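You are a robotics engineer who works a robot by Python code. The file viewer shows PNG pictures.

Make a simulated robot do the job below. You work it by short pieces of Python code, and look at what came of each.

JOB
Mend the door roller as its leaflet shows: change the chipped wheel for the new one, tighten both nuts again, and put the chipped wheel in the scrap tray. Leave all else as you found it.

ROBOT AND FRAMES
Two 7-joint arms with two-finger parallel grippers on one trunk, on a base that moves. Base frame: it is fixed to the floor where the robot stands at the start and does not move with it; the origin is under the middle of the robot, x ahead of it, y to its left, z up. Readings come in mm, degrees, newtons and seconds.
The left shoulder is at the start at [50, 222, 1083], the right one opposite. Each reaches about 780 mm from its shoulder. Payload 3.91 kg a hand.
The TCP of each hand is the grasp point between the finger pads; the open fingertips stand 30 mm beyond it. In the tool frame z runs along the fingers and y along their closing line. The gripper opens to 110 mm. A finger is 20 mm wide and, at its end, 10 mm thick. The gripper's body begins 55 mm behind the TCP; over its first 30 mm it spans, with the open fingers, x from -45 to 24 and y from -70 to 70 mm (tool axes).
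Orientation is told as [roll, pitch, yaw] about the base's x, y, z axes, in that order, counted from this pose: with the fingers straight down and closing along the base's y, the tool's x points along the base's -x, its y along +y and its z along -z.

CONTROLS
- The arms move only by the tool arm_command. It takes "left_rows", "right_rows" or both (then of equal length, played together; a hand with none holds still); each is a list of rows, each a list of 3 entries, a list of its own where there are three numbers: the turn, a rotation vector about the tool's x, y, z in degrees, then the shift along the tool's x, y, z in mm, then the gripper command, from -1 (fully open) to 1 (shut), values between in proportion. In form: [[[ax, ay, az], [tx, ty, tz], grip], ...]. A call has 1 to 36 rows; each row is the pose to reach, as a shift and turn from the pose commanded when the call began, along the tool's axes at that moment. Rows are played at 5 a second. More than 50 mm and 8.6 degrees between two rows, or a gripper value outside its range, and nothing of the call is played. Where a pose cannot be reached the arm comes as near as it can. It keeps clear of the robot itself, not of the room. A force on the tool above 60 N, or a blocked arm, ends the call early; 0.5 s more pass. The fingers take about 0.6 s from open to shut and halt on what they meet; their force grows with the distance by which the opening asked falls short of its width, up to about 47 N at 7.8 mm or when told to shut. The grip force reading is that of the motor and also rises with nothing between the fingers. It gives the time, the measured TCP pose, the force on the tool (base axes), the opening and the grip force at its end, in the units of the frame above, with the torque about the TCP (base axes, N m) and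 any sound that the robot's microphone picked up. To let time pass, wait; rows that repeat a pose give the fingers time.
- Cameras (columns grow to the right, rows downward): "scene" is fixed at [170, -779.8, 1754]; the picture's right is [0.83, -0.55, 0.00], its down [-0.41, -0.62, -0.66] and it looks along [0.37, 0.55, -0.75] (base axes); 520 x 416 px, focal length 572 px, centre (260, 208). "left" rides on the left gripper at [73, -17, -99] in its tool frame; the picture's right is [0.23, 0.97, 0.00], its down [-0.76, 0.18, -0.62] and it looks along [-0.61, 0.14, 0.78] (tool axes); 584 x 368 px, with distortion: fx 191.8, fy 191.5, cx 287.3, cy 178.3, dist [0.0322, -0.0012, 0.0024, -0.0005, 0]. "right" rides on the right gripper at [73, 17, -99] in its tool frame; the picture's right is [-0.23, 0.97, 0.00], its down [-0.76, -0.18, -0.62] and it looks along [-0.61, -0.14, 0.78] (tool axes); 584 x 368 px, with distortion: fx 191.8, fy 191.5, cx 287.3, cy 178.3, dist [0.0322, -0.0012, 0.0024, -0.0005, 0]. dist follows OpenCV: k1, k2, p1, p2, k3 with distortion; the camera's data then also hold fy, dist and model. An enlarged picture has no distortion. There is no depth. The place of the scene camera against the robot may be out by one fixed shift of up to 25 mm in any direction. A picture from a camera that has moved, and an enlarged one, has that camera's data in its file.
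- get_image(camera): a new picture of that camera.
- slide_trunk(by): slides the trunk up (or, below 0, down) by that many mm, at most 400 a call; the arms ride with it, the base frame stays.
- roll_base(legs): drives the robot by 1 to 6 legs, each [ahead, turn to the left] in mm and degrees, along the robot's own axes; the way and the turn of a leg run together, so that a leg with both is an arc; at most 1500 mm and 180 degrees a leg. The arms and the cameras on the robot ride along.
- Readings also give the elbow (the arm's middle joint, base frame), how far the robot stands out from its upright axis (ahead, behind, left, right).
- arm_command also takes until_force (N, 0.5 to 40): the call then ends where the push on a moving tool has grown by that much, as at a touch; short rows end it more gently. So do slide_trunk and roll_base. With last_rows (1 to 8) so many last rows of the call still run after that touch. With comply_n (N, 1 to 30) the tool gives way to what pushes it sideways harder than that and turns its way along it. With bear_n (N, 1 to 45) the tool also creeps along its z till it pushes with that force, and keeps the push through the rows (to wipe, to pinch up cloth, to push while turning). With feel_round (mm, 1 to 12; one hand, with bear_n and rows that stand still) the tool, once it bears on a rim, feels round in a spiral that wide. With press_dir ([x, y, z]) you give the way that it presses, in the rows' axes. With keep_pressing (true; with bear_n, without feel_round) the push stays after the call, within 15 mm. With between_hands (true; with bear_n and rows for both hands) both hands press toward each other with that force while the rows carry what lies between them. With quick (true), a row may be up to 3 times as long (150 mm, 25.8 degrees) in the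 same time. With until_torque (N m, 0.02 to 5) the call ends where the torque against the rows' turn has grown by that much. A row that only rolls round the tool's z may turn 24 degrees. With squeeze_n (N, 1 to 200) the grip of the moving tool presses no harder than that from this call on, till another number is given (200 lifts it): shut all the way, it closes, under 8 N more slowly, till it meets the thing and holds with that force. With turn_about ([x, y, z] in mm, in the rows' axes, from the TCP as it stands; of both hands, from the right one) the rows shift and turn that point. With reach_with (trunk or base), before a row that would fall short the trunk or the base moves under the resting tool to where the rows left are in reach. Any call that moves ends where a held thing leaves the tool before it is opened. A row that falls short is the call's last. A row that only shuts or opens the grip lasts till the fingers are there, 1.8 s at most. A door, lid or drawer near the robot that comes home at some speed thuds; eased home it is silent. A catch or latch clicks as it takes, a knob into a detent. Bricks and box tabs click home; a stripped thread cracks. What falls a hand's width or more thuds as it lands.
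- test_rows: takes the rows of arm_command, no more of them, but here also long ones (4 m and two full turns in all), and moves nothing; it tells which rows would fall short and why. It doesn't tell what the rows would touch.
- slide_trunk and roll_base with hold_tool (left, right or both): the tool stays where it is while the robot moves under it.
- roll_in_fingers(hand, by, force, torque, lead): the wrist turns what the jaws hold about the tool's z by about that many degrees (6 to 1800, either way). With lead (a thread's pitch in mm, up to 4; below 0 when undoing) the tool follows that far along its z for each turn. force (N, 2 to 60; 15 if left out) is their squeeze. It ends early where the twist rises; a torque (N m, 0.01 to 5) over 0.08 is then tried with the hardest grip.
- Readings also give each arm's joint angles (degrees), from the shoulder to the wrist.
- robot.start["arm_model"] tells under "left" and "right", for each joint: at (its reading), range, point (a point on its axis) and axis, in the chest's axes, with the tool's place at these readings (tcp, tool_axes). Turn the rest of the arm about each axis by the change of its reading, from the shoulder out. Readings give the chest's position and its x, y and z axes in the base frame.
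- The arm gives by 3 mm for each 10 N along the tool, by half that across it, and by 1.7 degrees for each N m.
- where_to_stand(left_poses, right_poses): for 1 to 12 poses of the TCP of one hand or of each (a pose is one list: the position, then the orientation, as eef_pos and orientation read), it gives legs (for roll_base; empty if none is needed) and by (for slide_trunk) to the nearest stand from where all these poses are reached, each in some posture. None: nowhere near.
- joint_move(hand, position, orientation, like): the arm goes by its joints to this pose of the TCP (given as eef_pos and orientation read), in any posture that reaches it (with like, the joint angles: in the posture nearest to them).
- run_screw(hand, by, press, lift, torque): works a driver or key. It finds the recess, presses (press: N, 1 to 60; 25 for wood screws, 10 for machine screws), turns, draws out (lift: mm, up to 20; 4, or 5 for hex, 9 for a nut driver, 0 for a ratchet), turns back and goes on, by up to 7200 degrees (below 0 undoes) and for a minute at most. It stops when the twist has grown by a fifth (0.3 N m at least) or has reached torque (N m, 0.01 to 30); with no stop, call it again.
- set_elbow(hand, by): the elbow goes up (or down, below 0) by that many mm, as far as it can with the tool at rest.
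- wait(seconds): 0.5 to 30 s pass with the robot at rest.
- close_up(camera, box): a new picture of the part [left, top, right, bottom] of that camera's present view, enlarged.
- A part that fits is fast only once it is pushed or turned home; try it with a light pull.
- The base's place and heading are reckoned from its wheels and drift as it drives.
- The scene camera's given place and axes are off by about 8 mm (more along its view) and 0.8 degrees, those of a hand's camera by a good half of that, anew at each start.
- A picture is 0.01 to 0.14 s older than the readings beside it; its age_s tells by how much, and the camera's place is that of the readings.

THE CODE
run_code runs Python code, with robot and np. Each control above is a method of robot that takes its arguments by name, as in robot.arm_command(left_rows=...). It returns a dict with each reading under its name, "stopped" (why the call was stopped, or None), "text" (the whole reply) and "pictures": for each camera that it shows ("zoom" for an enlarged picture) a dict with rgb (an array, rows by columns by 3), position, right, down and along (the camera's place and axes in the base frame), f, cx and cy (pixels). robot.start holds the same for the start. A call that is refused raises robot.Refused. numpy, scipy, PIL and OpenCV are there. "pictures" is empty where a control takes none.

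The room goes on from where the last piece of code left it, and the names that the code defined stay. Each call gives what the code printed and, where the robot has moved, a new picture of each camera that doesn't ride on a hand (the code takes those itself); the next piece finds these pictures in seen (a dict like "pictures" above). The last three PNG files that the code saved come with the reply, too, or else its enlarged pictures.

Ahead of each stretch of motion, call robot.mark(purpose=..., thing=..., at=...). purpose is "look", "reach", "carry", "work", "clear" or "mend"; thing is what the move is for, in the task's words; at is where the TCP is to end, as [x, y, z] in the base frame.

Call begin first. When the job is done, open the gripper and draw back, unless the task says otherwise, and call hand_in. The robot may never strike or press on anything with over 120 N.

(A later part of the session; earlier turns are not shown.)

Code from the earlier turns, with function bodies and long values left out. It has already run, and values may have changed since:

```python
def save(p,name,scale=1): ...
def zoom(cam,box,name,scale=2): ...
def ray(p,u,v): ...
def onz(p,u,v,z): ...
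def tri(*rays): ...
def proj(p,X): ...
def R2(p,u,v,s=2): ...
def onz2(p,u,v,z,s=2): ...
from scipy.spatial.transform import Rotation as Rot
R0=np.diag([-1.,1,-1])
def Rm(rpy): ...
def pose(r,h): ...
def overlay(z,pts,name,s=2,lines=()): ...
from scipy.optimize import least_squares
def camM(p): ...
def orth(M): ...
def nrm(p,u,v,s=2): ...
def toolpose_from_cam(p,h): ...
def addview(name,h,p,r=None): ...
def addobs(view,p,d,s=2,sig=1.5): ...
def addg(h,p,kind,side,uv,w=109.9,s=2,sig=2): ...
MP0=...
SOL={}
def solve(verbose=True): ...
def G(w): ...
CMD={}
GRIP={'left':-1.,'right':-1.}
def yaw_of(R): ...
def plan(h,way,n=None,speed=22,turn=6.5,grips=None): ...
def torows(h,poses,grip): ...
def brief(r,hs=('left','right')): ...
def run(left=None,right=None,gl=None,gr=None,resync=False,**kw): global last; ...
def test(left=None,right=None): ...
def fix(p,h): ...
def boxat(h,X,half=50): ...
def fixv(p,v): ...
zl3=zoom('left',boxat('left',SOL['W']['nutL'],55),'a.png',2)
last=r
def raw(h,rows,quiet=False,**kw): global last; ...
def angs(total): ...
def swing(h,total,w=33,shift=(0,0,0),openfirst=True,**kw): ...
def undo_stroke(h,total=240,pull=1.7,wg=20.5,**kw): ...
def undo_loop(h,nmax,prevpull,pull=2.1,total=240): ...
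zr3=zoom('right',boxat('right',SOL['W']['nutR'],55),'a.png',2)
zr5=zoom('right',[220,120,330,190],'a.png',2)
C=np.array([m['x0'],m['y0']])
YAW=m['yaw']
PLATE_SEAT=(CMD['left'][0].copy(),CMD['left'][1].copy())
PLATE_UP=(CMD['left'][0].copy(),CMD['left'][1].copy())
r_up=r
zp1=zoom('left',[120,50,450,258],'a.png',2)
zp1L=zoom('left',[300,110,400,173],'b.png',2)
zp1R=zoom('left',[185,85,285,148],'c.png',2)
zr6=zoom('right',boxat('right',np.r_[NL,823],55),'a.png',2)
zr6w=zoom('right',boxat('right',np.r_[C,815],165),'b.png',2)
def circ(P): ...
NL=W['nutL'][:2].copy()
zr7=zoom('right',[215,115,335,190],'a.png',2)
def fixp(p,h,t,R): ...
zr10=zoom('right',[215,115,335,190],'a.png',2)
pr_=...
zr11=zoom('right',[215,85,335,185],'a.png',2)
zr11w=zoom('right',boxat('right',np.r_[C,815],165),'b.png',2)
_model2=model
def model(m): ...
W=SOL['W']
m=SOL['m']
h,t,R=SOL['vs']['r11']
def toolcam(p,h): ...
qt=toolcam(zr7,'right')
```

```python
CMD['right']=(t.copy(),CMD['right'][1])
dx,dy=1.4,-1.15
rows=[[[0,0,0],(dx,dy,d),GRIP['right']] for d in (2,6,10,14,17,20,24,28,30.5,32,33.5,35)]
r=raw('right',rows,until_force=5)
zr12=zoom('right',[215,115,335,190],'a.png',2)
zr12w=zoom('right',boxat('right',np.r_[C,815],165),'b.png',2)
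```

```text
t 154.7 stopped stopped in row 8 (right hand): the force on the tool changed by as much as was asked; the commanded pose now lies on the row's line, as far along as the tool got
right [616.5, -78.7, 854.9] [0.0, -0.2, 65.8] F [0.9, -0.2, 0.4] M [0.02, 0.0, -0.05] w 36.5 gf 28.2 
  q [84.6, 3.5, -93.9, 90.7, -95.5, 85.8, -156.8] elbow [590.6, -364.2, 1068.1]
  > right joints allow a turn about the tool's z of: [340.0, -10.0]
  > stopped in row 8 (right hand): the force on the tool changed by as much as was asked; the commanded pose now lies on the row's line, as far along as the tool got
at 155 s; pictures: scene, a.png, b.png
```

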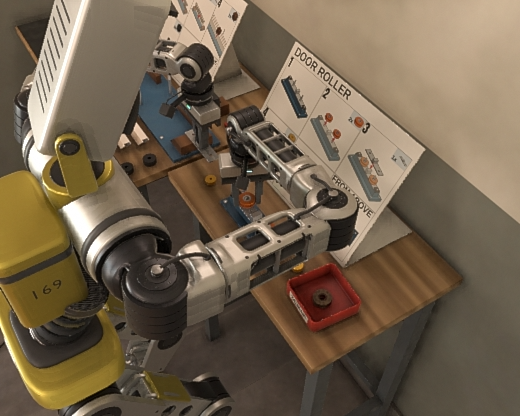

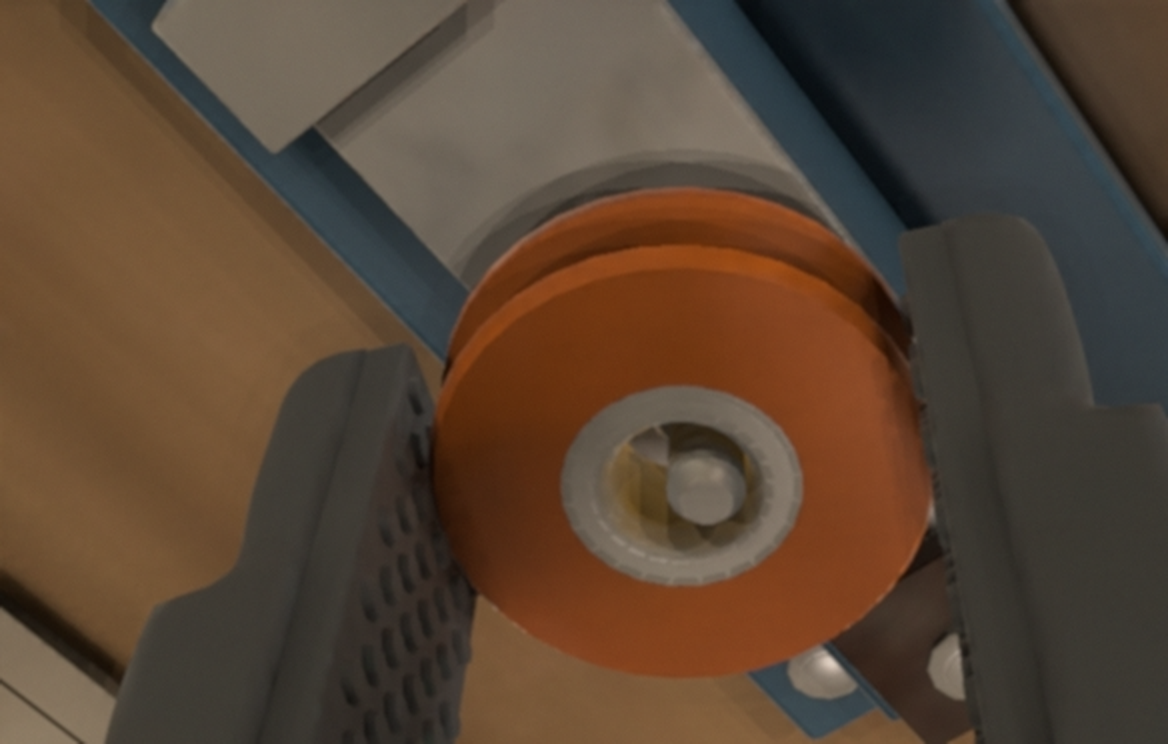

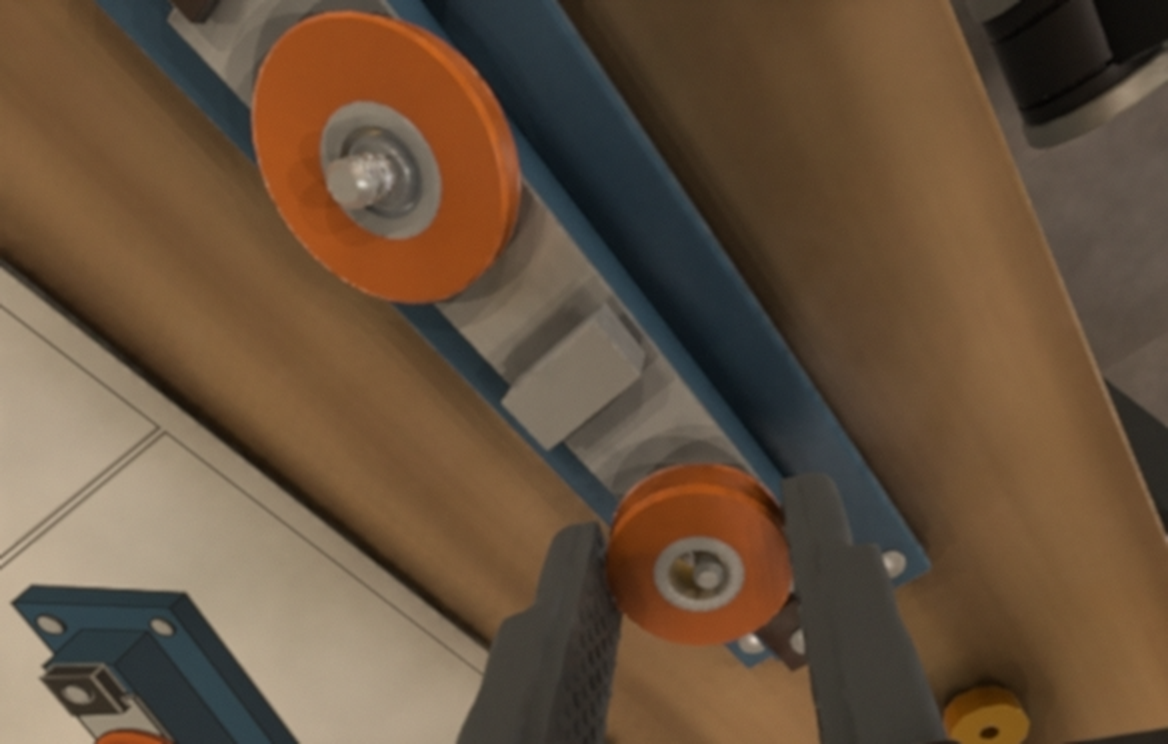

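```python
addview('r12','right',zr12,last)
addobs('r12',zr12,{'spBR':(151,26),'spBL':(273,154),'tipL':(709,495),'baseBL':(812,738)},sig=2.5)
addobs('r12',zr12w,{'tipR':(343,183),'lowplateBR':(167,22),'baseFL':(932,568),'spBR':(501,403),'spBL':(549,450),'spFL':(641,376)})
solve(False); W=SOL['W']
h,t,R=SOL['vs']['r12']; print('tool',t,'cmd',CMD['right'][0],'stud in tool',R.T@(W['tipL']-t))
qt=toolcam(zr12,'right'); zt=(R.T@(W['tipL']-t))[2]; print('direct',onz2(qt,709,495,zt))
h,t11,R=SOL['vs']['r11']; print('moved in tool',R.T@(t-t11))
```

```text
tool [616.8  -79.   855.78] cmd [616.5 -78.7 854.9] stud in tool [-1.73  1.8  17.74]
direct [-1.4   1.95 17.74]
moved in tool [ 2.72 -2.92 17.2 ]
at 155 s; pictures: none, as the robot has not moved
```

```python
robot.mark(purpose='mend',thing='new wheel',at=[float(NL[0]),float(NL[1]),842])
CMD['right']=(t.copy(),CMD['right'][1])
dx,dy=-1.05,1.85
rows=[[[0,0,0],(dx,dy,d),GRIP['right']] for d in (-0.5,-0.3,1.5,4,8,11,13,14.5,16,17.5)]
r=raw('right',rows,until_force=5)
zr13=zoom('right',[215,115,335,190],'a.png',2)
zr13w=zoom('right',boxat('right',np.r_[C,815],165),'b.png',2)
```

```text
t 157.2 stopped stopped in row 10 (right hand): the force on the tool changed by as much as was asked; the commanded pose now lies on the row's line, as far along as the tool got
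right [615.2, -78.6, 841.5] [-0.1, -0.2, 66.4] F [0.6, -0.5, 0.1] M [-0.01, 0.01, 0.02] w 36.5 gf 28.5 
  q [83.4, 3.1, -95.1, 90.3, -96.8, 84.5, -157.1] elbow [593.3, -364.0, 1064.6]
  > right joints allow a turn about the tool's z of: [340.0, -10.0]
  > stopped in row 10 (right hand): the force on the tool changed by as much as was asked; the commanded pose now lies on the row's line, as far along as the tool got
at 157 s; pictures: scene, a.png, b.png
```

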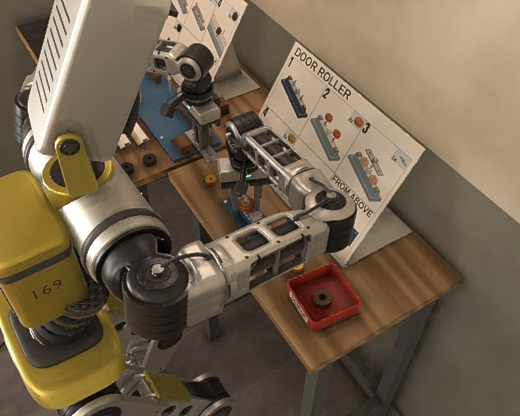

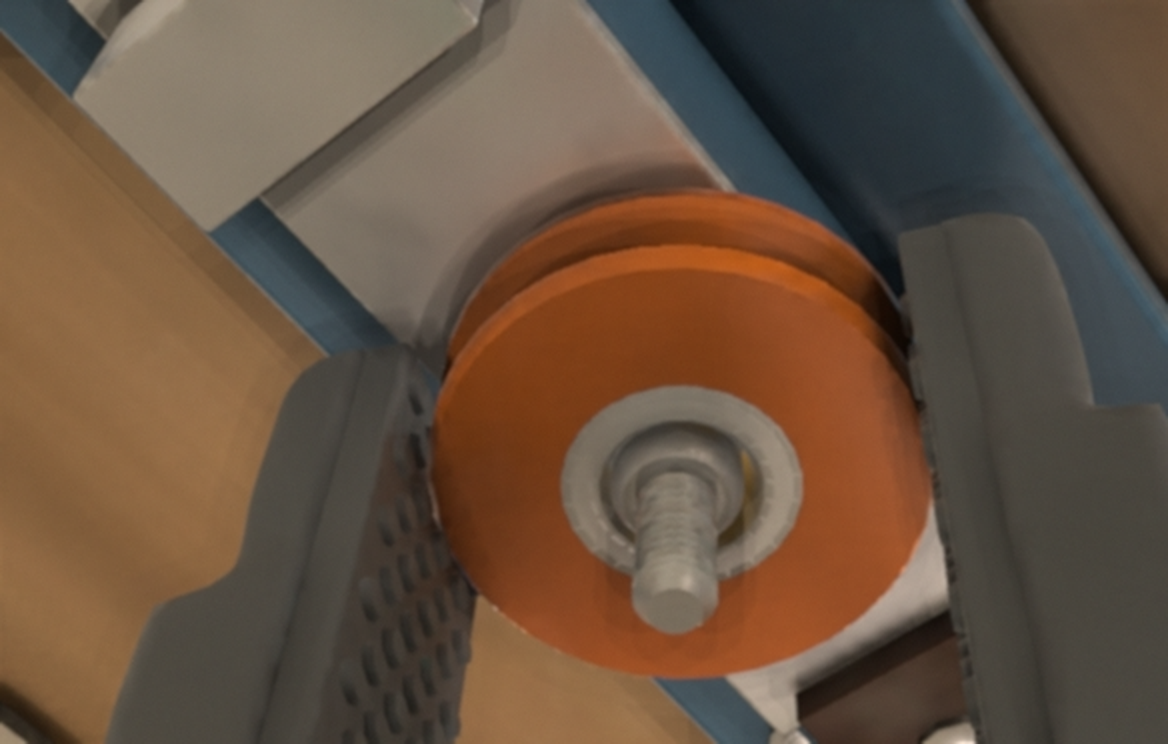

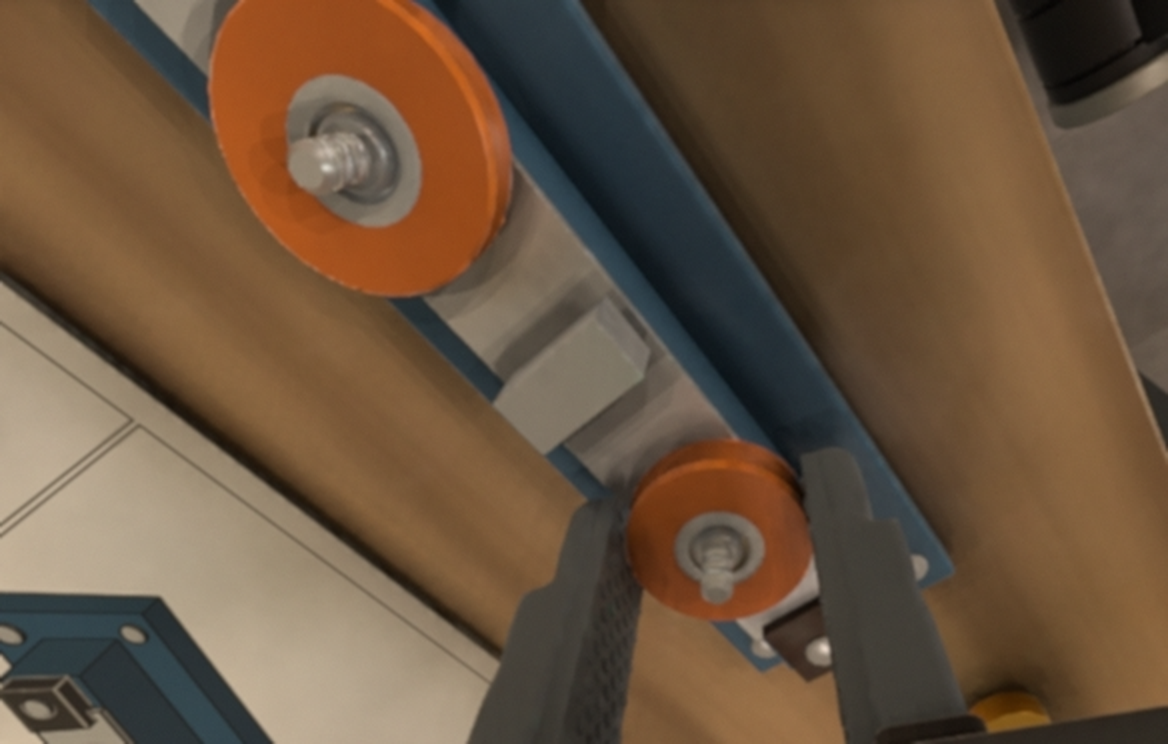

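```python
robot.mark(purpose='carry',thing='top plate',at=[float(C[0]),float(C[1]),859])
CMD['right']=(np.array([615.5,-77.5,841.6]),Rm([-0.1,-0.2,66.3]))
pr_=[CMD['right']]*1+plan('right',[((615.5,-78,878),66),((618,-150,892),58),((628,-310,888),44.4)],speed=24)
pl_=[CMD['left']]*6+plan('left',[((612,-40,890),YAW),(PLATE_UP[0]+[0,6,3],YAW)],speed=22)
pl_+=[(PLATE_UP[0]+d,PLATE_UP[1]) for d in ([0,2.5,1.5],[0,0.5,0.3],[0,0,0])]
print(len(pl_),len(pr_),[round(a[0][1]-b[0][1]) for a,b in zip(pl_,pr_+[pr_[-1]]*10)])
r=run(left=pl_,right=pr_,gr=[G(47)]*6+list(np.linspace(G(47),G(35),len(pr_)-6)))
zp2=zoom('left',[120,50,450,258],'a.png',2)
zp2L=zoom('left',[300,110,400,173],'b.png',2)
zp2R=zoom('left',[185,85,285,148],'c.png',2)
```

```text
22 16 [178, 178, 178, 178, 187, 212, 237, 250, 254, 255, 256, 257, 259, 256, 246, 229, 211, 201, 197, 194, 192, 191]
t 162.0 stopped None
left [615.6, -120.0, 878.4] [0.0, 0.0, -0.5] F [0.0, -0.3, -0.7] M [-0.02, -0.02, 0.03] w 10.6 gf 46.6 
  q [75.1, 20.2, -79.7, 106.4, 77.9, -98.8, 82.0] elbow [557.6, 160.8, 1030.4]
right [625.7, -310.5, 889.5] [-0.2, 0.1, 44.2] F [0.0, -0.4, 0.2] M [0.03, -0.01, 0.02] w 35.2 gf 0.0 
  q [87.0, 47.6, -90.6, 117.6, -93.1, 88.6, -152.7] elbow [515.9, -573.2, 1088.9]
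  > left joints allow a turn about the tool's z of: [250.0, -90.0]
  > right joints allow a turn about the tool's z of: [320.0, -20.0]
at 162 s; pictures: scene, a.png, b.png, c.png
```

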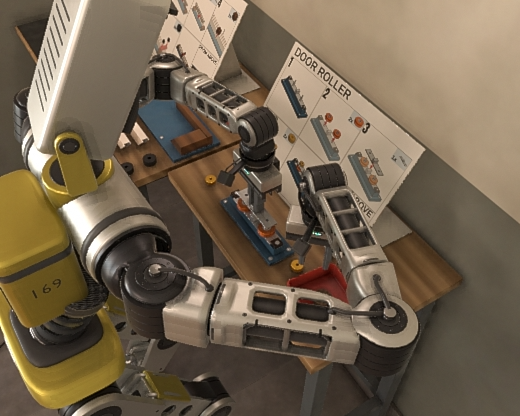

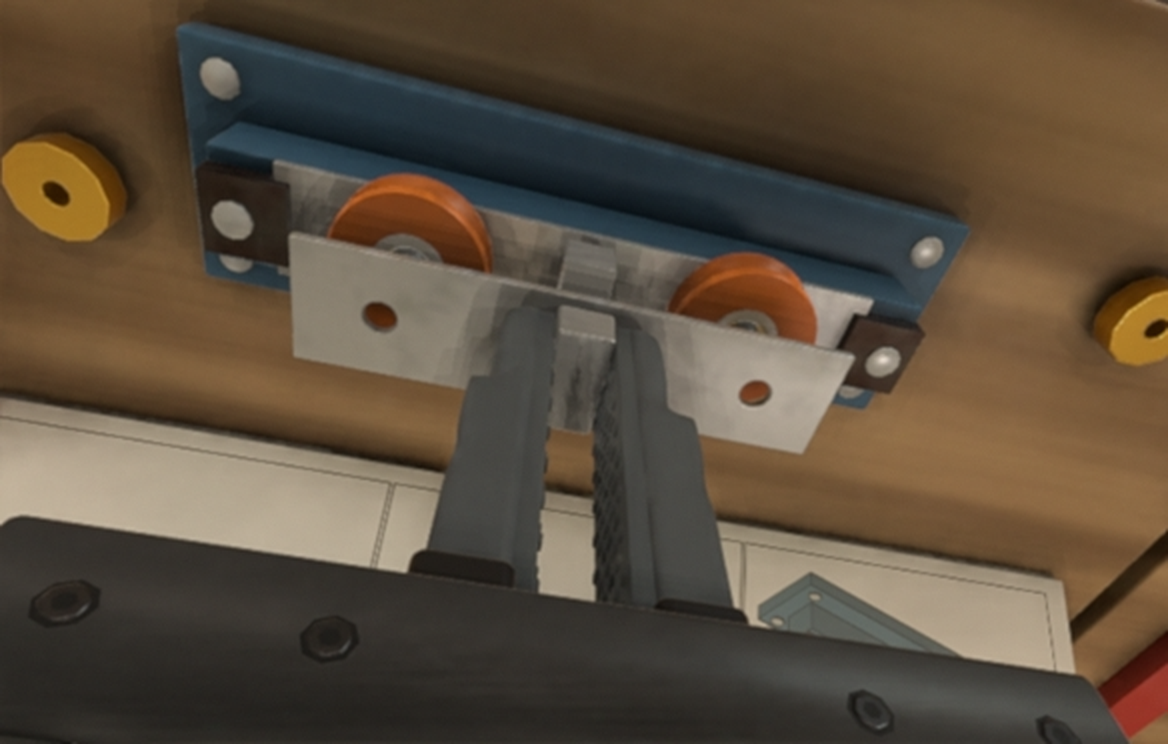

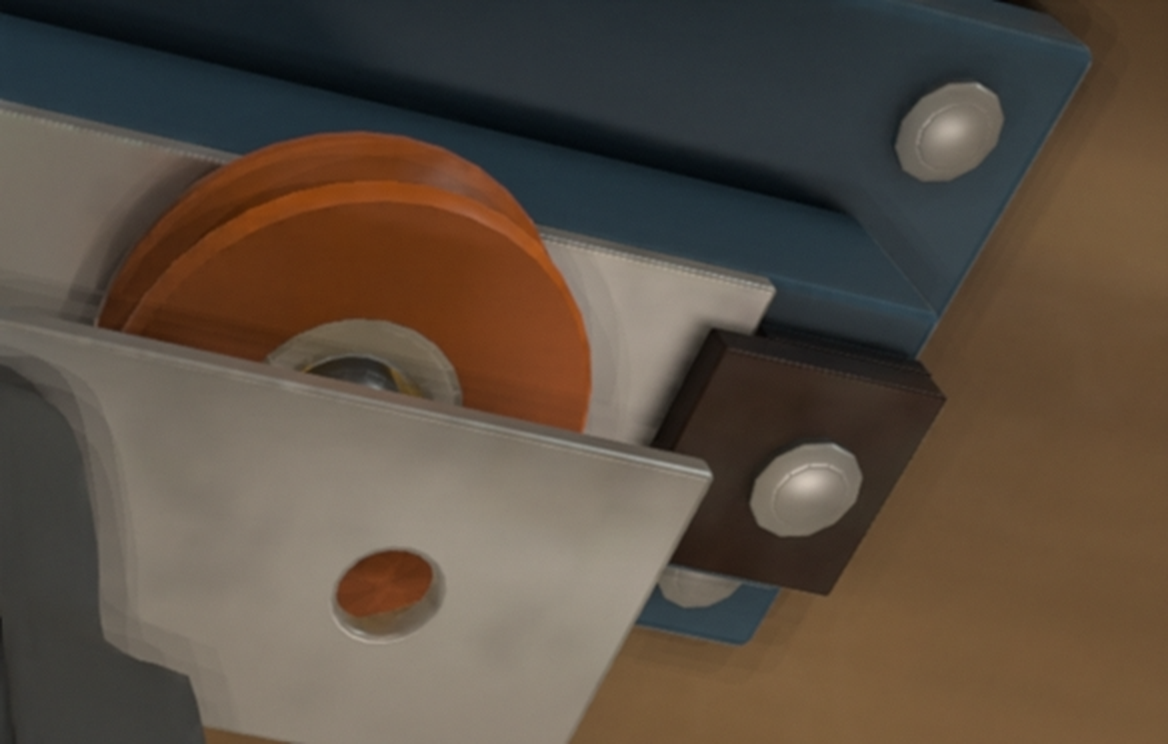

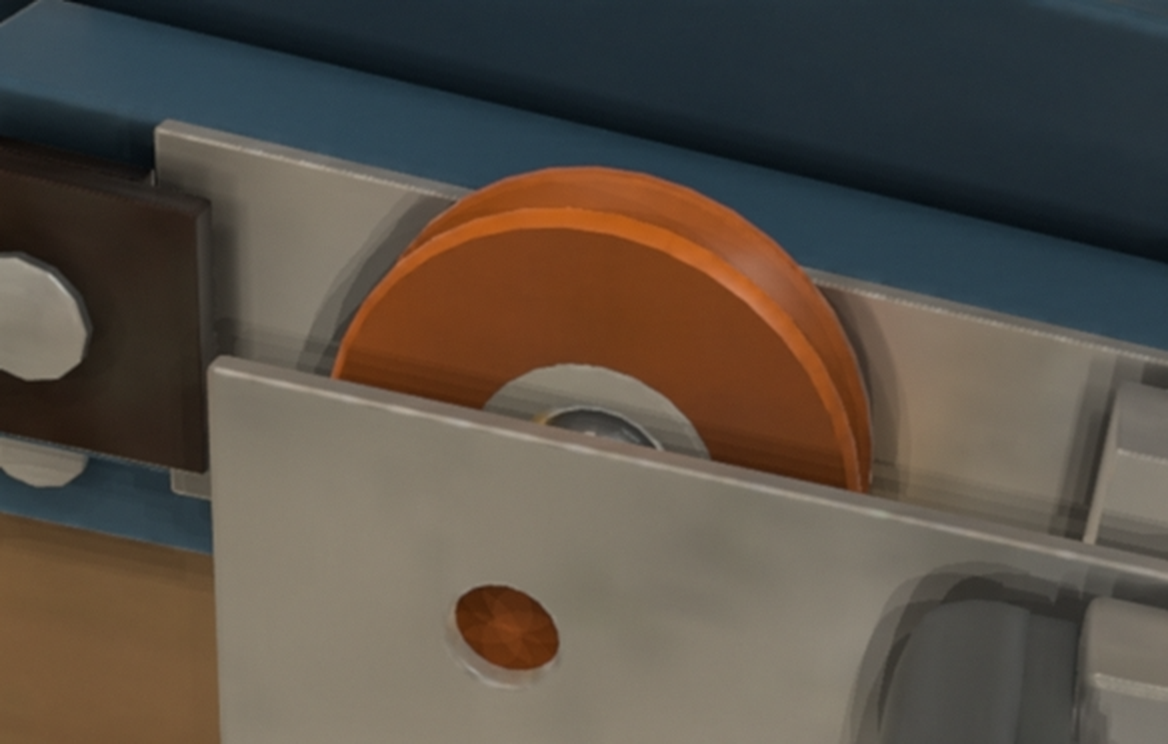

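```python
addview('l10','left',zp1,r_up)
addobs('l10',zp1,{'clampR':(225,220),'screwFR':(213,77),'baseFR':(169,28),'baseBR':(201,276),'lowplateFR':(266,161)})
addobs('l10',zp1L,{'clampL':(796,493),'screwFL':(941,133),'lowplateFL':(766,290),'baseBL':(738,649)},sig=2.5)
addobs('l10',zp1R,{'lowplateFR':(132,127),'lowplateBR':(151,496)},sig=2.5)
addview('l11','left',zp2,last)
addobs('l11',zp2,{'clampR':(232,220),'screwFR':(220,78),'baseFR':(176,28),'baseBR':(207,275),'lowplateFR':(273,161)})
addobs('l11',zp2L,{'clampL':(806,489),'screwFL':(949,132),'lowplateFL':(776,288),'baseBL':(746,646)},sig=2.5)
addobs('l11',zp2R,{'lowplateFR':(154,127),'lowplateBR':(171,493)},sig=2.5)
solve(False); W=SOL['W']
for v in ('l9','l10','l11'):
    h,t,R=SOL['vs'][v]; print(v,t,Rot.from_matrix(R@R0).as_euler('xyz',degrees=True),'L',R.T@(W['tipL']-t),'R',R.T@(W['tipR']-t))
print(PLATE_SEAT[0],PLATE_UP[0])
print('holes in tool',onz2(toolcam(zp2L,'left'),388,595,32.2),onz2(toolcam(zp2R,'left'),503,636,32.2))
zz=zoom('right',boxat('right',np.r_[C,835],70),'a.png',2)
```

```text
l9 [ 615.21 -118.96  859.3 ] [ 0.13 -0.01 -0.61] L [-0.28 42.23 21.28] R [ -0.31 -41.85  21.09]
l10 [ 615.24 -118.45  877.7 ] [ 0.07 -0.05 -0.67] L [-0.2  41.72 39.63] R [ -0.31 -42.36  39.53]
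l11 [ 615.27 -119.74  878.65] [ 0.11 -0.03 -0.59] L [-0.23 42.98 40.62] R [ -0.22 -41.1   40.46]
[ 615.3  -118.87  859.16] [ 615.3  -118.87  878.16]
holes in tool [-0.59 42.24 32.2 ] [ -0.66 -42.1   32.2 ]
at 162 s; pictures: a.png
```

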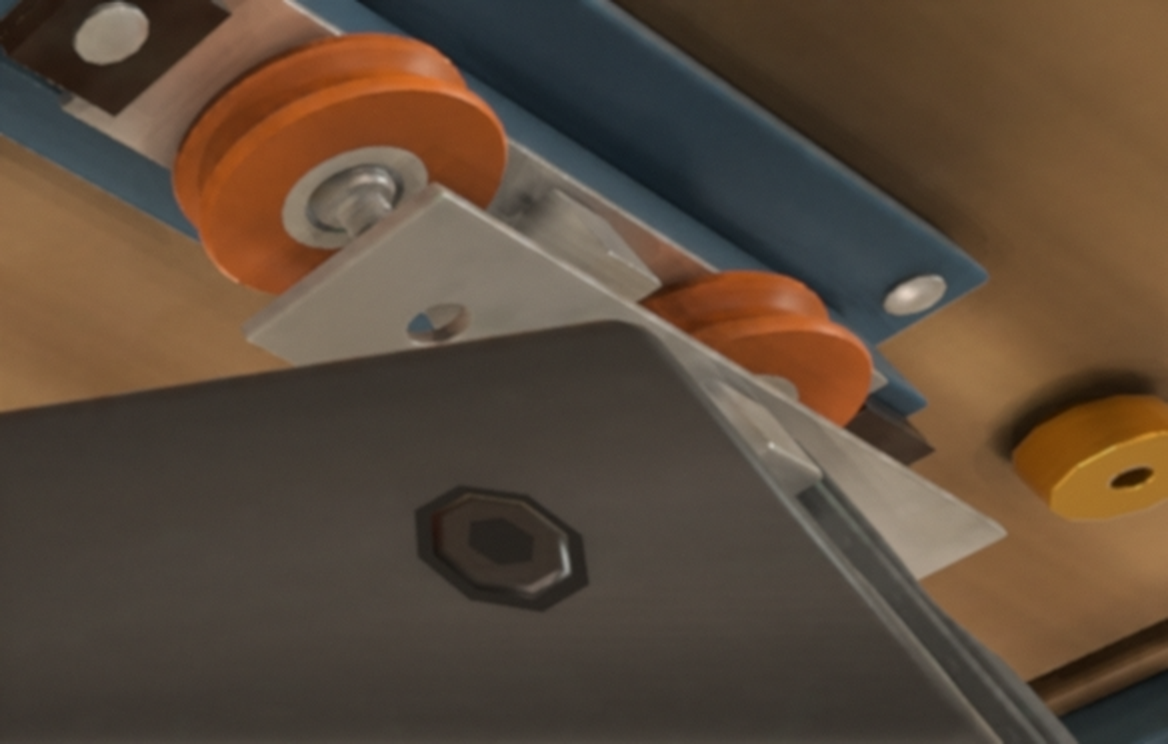

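```python
rows=[[[0,0,0],(0.2,0.5,d),1.0] for d in (2,4.5,7,9.5,13,16,18,19.5,21,22.5)]
r=raw('left',rows,until_force=5)
zp3=zoom('left',[120,50,450,258],'a.png',2)
zp3L=zoom('left',[300,130,400,193],'b.png',2)
zp3R=zoom('left',[185,105,285,168],'c.png',2)
```

```text
t 164.6 stopped stopped in row 10 (left hand): the force on the tool changed by as much as was asked; the commanded pose now lies on the row's line, as far along as the tool got
left [614.7, -119.4, 858.0] [-0.1, 0.0, -0.5] F [-0.3, 0.7, 0.0] M [-0.02, -0.02, -0.02] w 10.6 gf 47.2 
  q [73.1, 20.5, -81.1, 106.0, 75.5, -96.9, 81.3] elbow [552.8, 161.4, 1023.9]
  > left joints allow a turn about the tool's z of: [250.0, -90.0]
  > stopped in row 10 (left hand): the force on the tool changed by as much as was asked; the commanded pose now lies on the row's line, as far along as the tool got
at 165 s; pictures: scene, a.png, b.png, c.png
```

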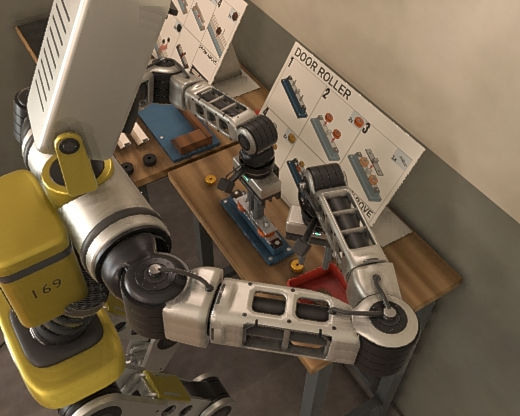

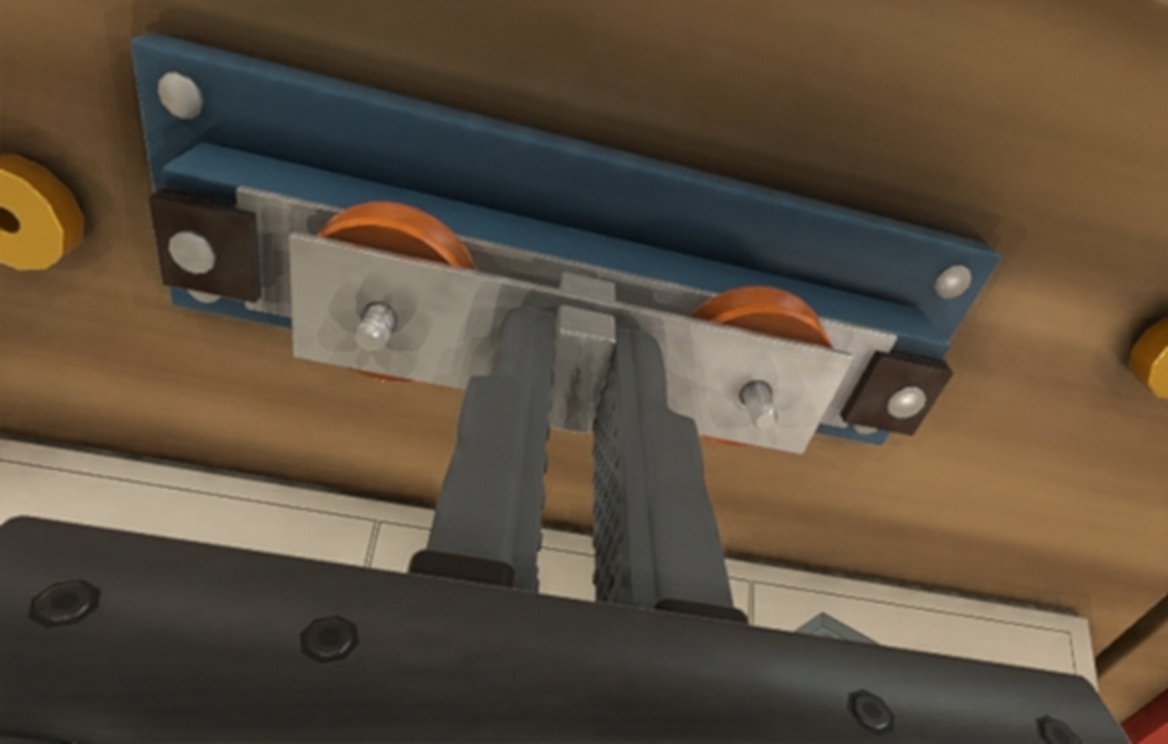

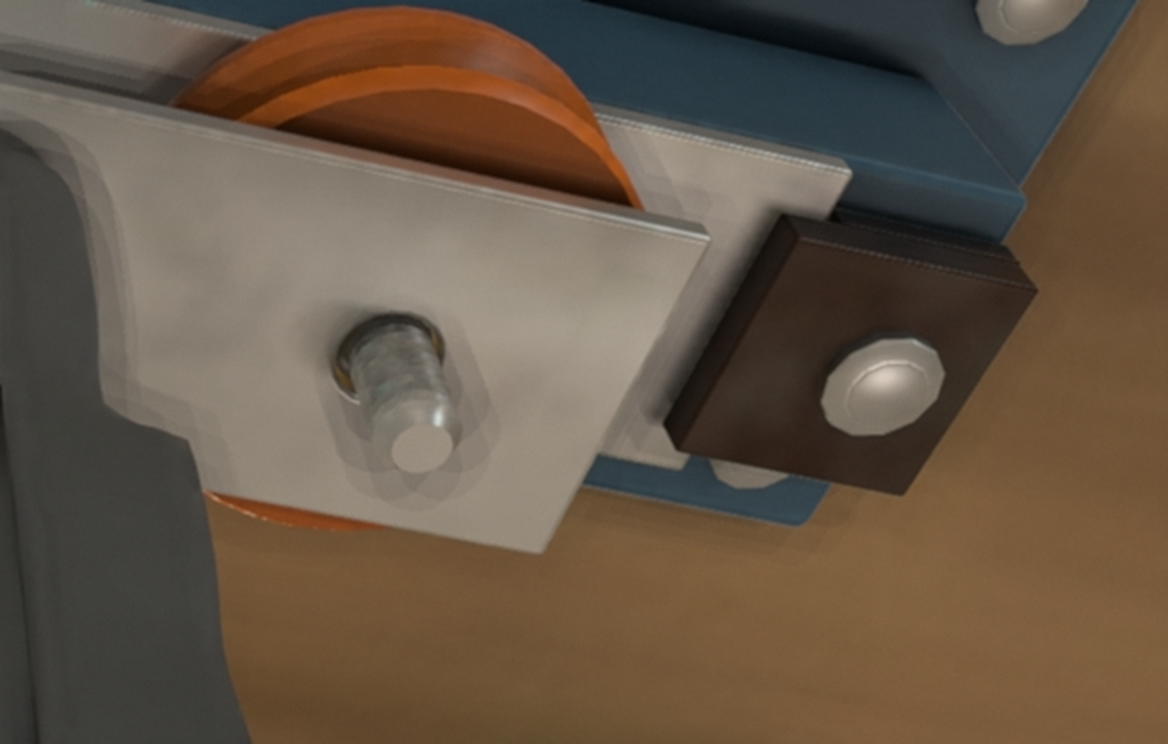

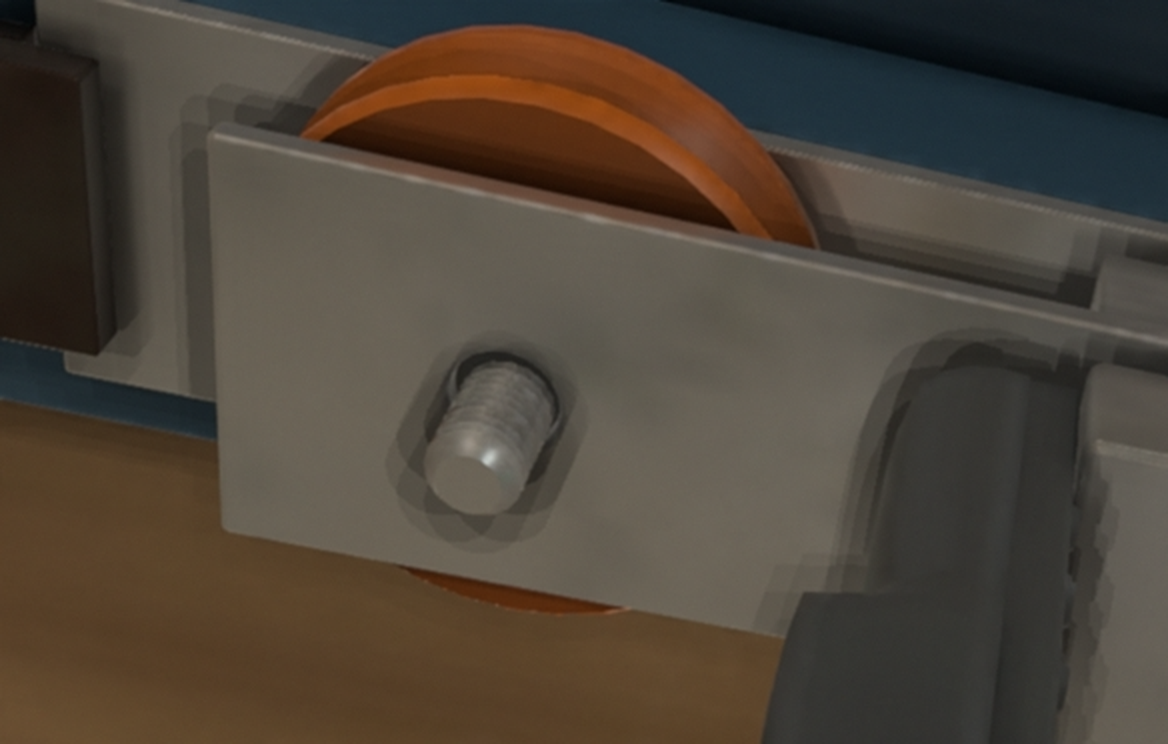

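```python
robot.mark(purpose='reach',thing='nuts',at=[629.6,-257.3,811.3])
CMD['left']=(np.array([615.2,-119.1,859.0]),CMD['left'][1])
pl_=[CMD['left']]*1+plan('left',[((615,-118,882),YAW),((608,-20,884),0),((600.2,52,850),0.2),((600.1,56.1,826),0.2),((600.1,56.1,812),0.2)],speed=19)
pr_=[CMD['right']]*7+plan('right',[((629.5,-262,858),44.4),((629.6,-257.3,832),44.4),((629.6,-257.3,811.6),44.4)],speed=14)
print(len(pl_),len(pr_),[round(a[0][1]-b[0][1]) for a,b in zip(pl_,pr_+[pr_[-1]]*10)])
r=run(left=pl_,right=pr_,gl=[G(24)]*4+list(np.linspace(G(24),G(36),6))+[G(36)]*(len(pl_)-10),gr=G(35))
zl12=zoom('left',[245,120,355,190],'a.png',2)
zr14=zoom('right',[220,120,330,190],'b.png',2)
```

```text
17 18 [191, 191, 191, 193, 203, 221, 244, 265, 278, 285, 293, 303, 311, 313, 313, 313, 313]
t 168.8 stopped None
left [601.1, 55.9, 813.0] [0.0, 0.2, 0.2] F [0.3, -1.4, 0.3] M [0.0, 0.01, -0.01] w 36.4 gf 0.1 
  q [64.4, 54.0, -79.9, 119.0, 71.9, -87.9, 62.9] elbow [450.9, 304.5, 1018.5]
right [627.0, -256.9, 813.4] [-0.2, 0.1, 44.2] F [-0.6, 0.3, -0.5] M [0.0, 0.0, 0.01] w 35.2 gf 0.1 
  q [78.7, 36.4, -95.7, 110.7, -103.0, 81.9, -147.2] elbow [544.5, -531.6, 1048.3]
  > left joints allow a turn about the tool's z of: [240.0, -110.0]
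  > right joints allow a turn about the tool's z of: [330.0, -20.0]
at 169 s; pictures: scene, a.png, b.png
```

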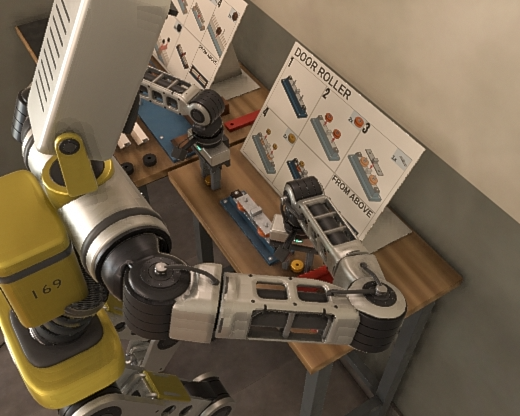

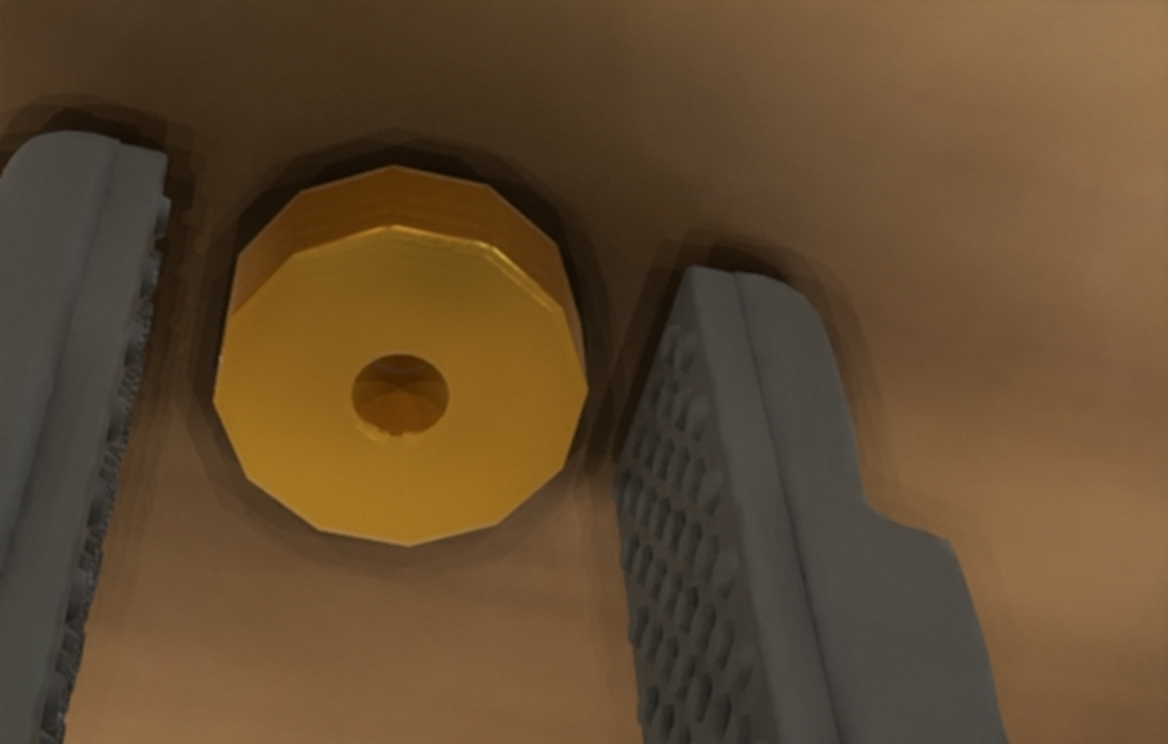

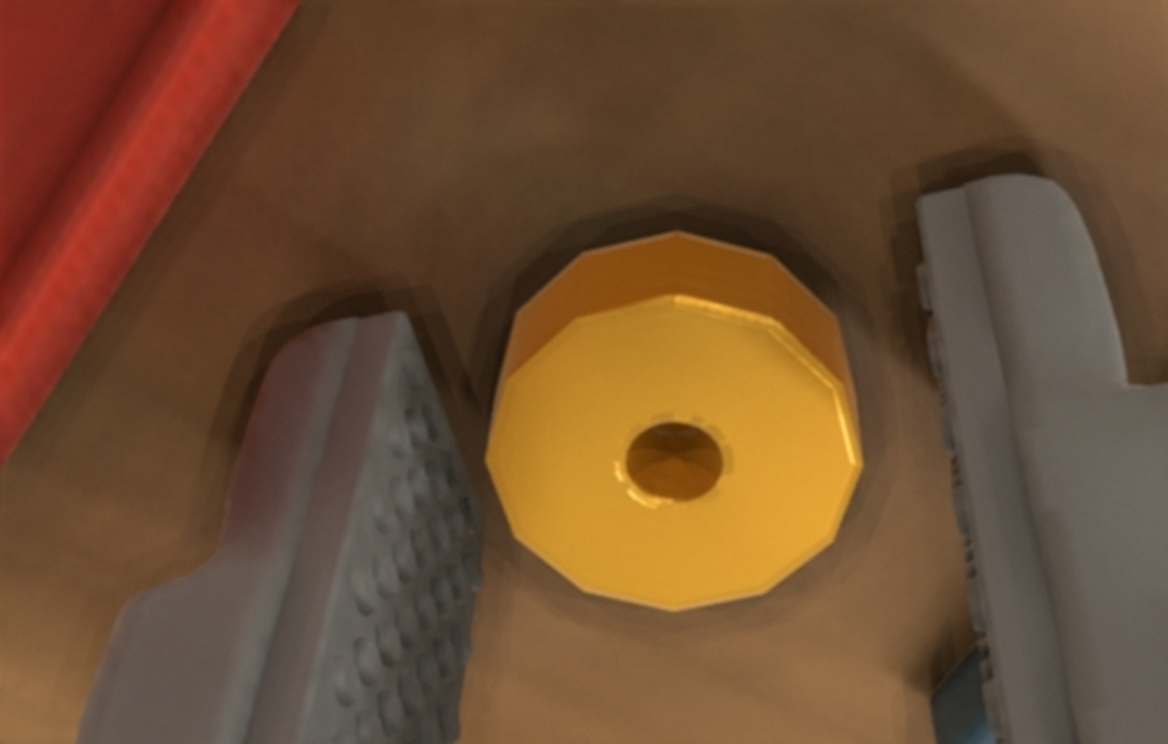

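```python
def fitnut(p,h,top,bot=(),rad=13.0,H=None):
    q=toolcam(p,h)
    def verts(x,dz,r):
        a=np.radians(x[3]+30*np.arange(12)); V=np.c_[r*np.cos(a),r*np.sin(a),np.full(12,dz)]
        return np.array([(proj(q,x[:3]+v)+.5)*2-.5 for v in V])
    def res(x):
        out=[]
        for pts,dz in ((top,0),(bot,x[4])):
            V=verts(x,dz,rad)
            for uv in pts: d=V-np.array(uv); out+=list(d[np.argmin(np.linalg.norm(d,axis=1))])
        out.append((x[4]-8.5)*0.1)
        return out
    c=onz2(q,*np.mean(top,0),20); s=least_squares(res,np.r_[c,15,8.5]); return s.x,round(float(np.sqrt(np.mean(s.fun**2))),2)
print('R now',fitnut(zr14,'right',[(485,461),(513,537),(583,593),(674,612),(763,595),(835,540),(864,464),(842,383),(773,321),(677,295),(578,318),(507,378)],[(679,231),(583,252),(773,255),(517,311),(836,316)]))
print('L now',fitnut(zl12,'left',[(212,402),(246,477),(318,530),(409,547),(497,526),(563,469),(589,391),(562,310),(492,248),(393,225),(294,251),(227,318)],[(393,165),(300,191),(489,184),(238,254),(556,243)]))
print('R ref',fitnut(zr3,'right',[(398,367),(426,444),(495,501),(586,521),(676,505),(748,451),(779,374)],[(593,136),(499,156),(688,162),(430,215),(754,224)]), SOL['vs']['r3'][2].T@(W['nutR']-SOL['vs']['r3'][1]))
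print('L ref',fitnut(zl3,'left',[(407,373),(440,450),(511,503),(601,520),(689,499),(755,441),(781,362),(752,283),(683,222),(586,200)],[(587,140),(494,167),(681,158),(431,230),(747,216)]), SOL['vs']['l3'][2].T@(W['nutL']-SOL['vs']['l3'][1]))
```

```text
R now (array([-0.56, -1.07, 19.61, 14.64,  8.95]), 1.11)
L now (array([ 1.02, -0.27, 19.22, 14.86,  8.92]), 0.9)
R ref (array([-9.12, -1.95, 27.38, 15.17, 18.78]), 20.55) [ 0.52  0.5  19.5 ]
L ref (array([ 0.5 ,  0.79, 20.46, 14.61,  8.93]), 1.24) [ 0.69  0.73 20.28]
at 169 s; pictures: none, as the robot has not moved
```

```python
print('R released',fitnut(zr5,'right',[(591,579),(685,600),(777,582),(690,279),(787,303),(586,304),(499,448),(862,478)][:6],[(688,216),(593,238),(784,240),(526,298)]))
def shifted(h,d):
    p,R=CMD[h]; return (p+R@np.array(d,float),R)
L=shifted('left',(0.85,-0.25,-0.3)); Rr=shifted('right',(-0.6,-0.9,0))
r=run(left=[L]*4,right=[Rr]*4,gl=[G(33)]+[G(19.5)]*3,gr=[G(33)]+[G(19.5)]*3)
zl13=zoom('left',[245,120,355,190],'a.png',2)
zr15=zoom('right',[220,120,330,190],'b.png',2)
```

```text
R released (array([ 0.79,  0.08, 18.91, 14.56,  8.71]), 1.11)
t 169.8 stopped None
left [599.4, 55.8, 812.7] [0.0, 0.2, 0.3] F [0.6, 0.3, 0.1] M [0.01, -0.01, 0.01] w 24.4 gf 27.9 
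  q [64.3, 54.0, -79.9, 119.3, 71.8, -87.9, 63.1] elbow [450.9, 304.5, 1018.5]
right [626.8, -256.8, 812.2] [-0.1, 0.1, 44.2] F [0.0, -1.1, 0.5] M [0.03, 0.03, 0.0] w 24.3 gf 28.0 
  q [78.8, 36.3, -95.6, 110.5, -102.9, 82.0, -147.2] elbow [542.7, -528.6, 1048.5]
  > left_mean force: [0.25, 0.13, 0.08]
  > right_mean force: [-0.19, 0.38, 0.13]
  > left joints allow a turn about the tool's z of: [240.0, -110.0]
  > right joints allow a turn about the tool's z of: [330.0, -20.0]
at 170 s; pictures: scene, a.png, b.png
```

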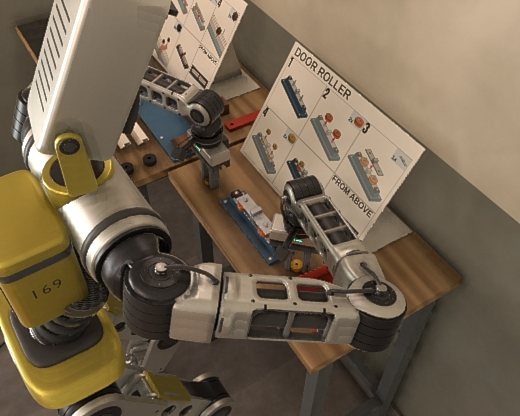

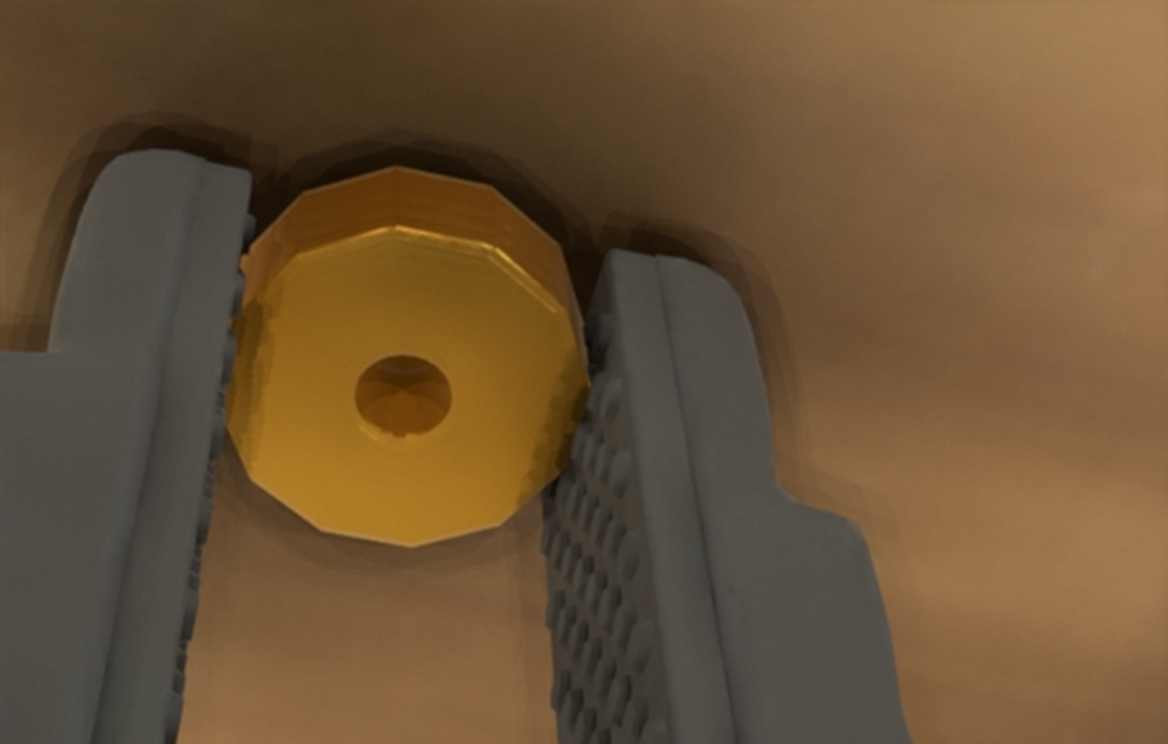

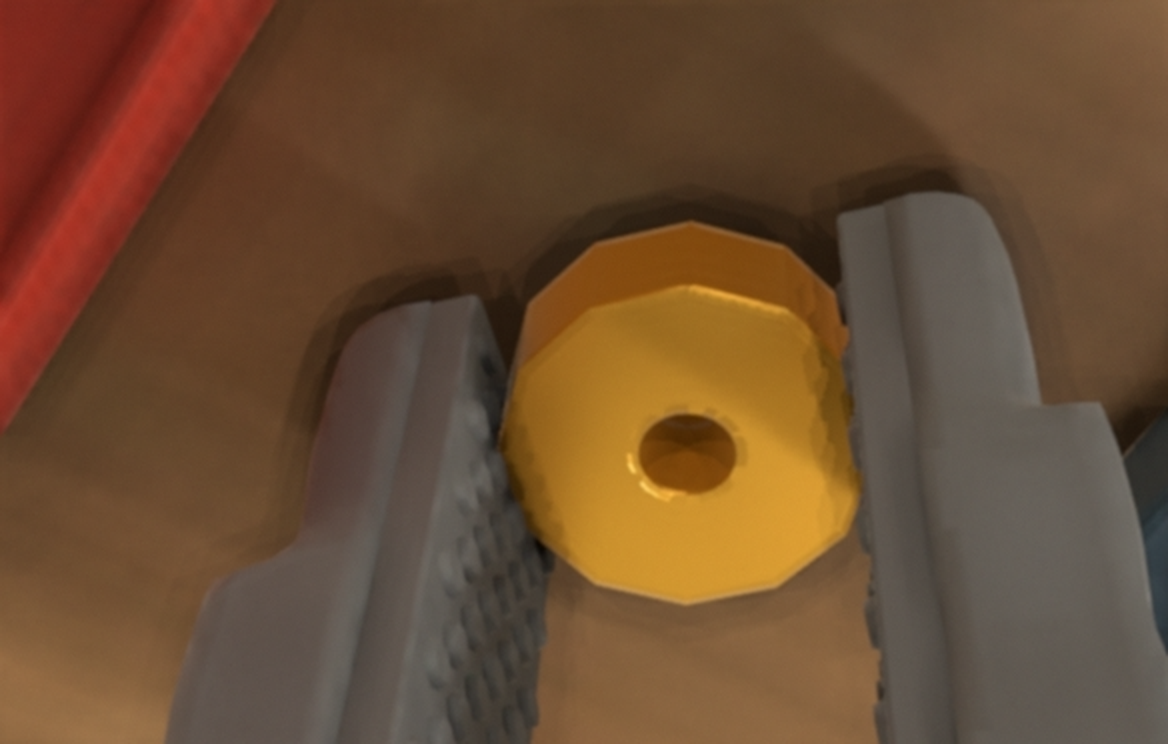

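```python
NR=W['nutR'][:2].copy(); NL=W['nutL'][:2].copy()
robot.mark(purpose='carry',thing='right nut',at=[float(NR[0]),float(NR[1]),864])
CMD['right']=(np.array([627.8,-256.9,811.8]),Rm([-0.15,0.1,44.2]))
pr_=plan('right',[((628,-256,850),44.4),((624,-230,880),44.4),((615.5,-168,880),44.4)],speed=18)
pr_+=[(np.r_[NR,0]+d,Rm([0,0,44.4])) for d in ([0.2,-3,878],[0,-0.8,876],[0,0,875],[0,0,875])]
r=run(right=pr_)
zr16=zoom('right',[215,85,335,185],'a.png',2)
zr16w=zoom('right',boxat('right',np.r_[C,815],165),'b.png',2)
```

```text
t 173.0 stopped None
right [615.4, -161.2, 876.6] [-0.2, 0.1, 44.2] F [0.2, -0.4, 0.1] M [0.0, -0.01, 0.02] w 24.3 gf 27.9 
  q [84.7, 19.3, -90.5, 105.4, -95.3, 89.3, -136.6] elbow [582.9, -447.3, 1072.9]
  > right joints allow a turn about the tool's z of: [310.0, -30.0]
at 173 s; pictures: scene, a.png, b.png
```

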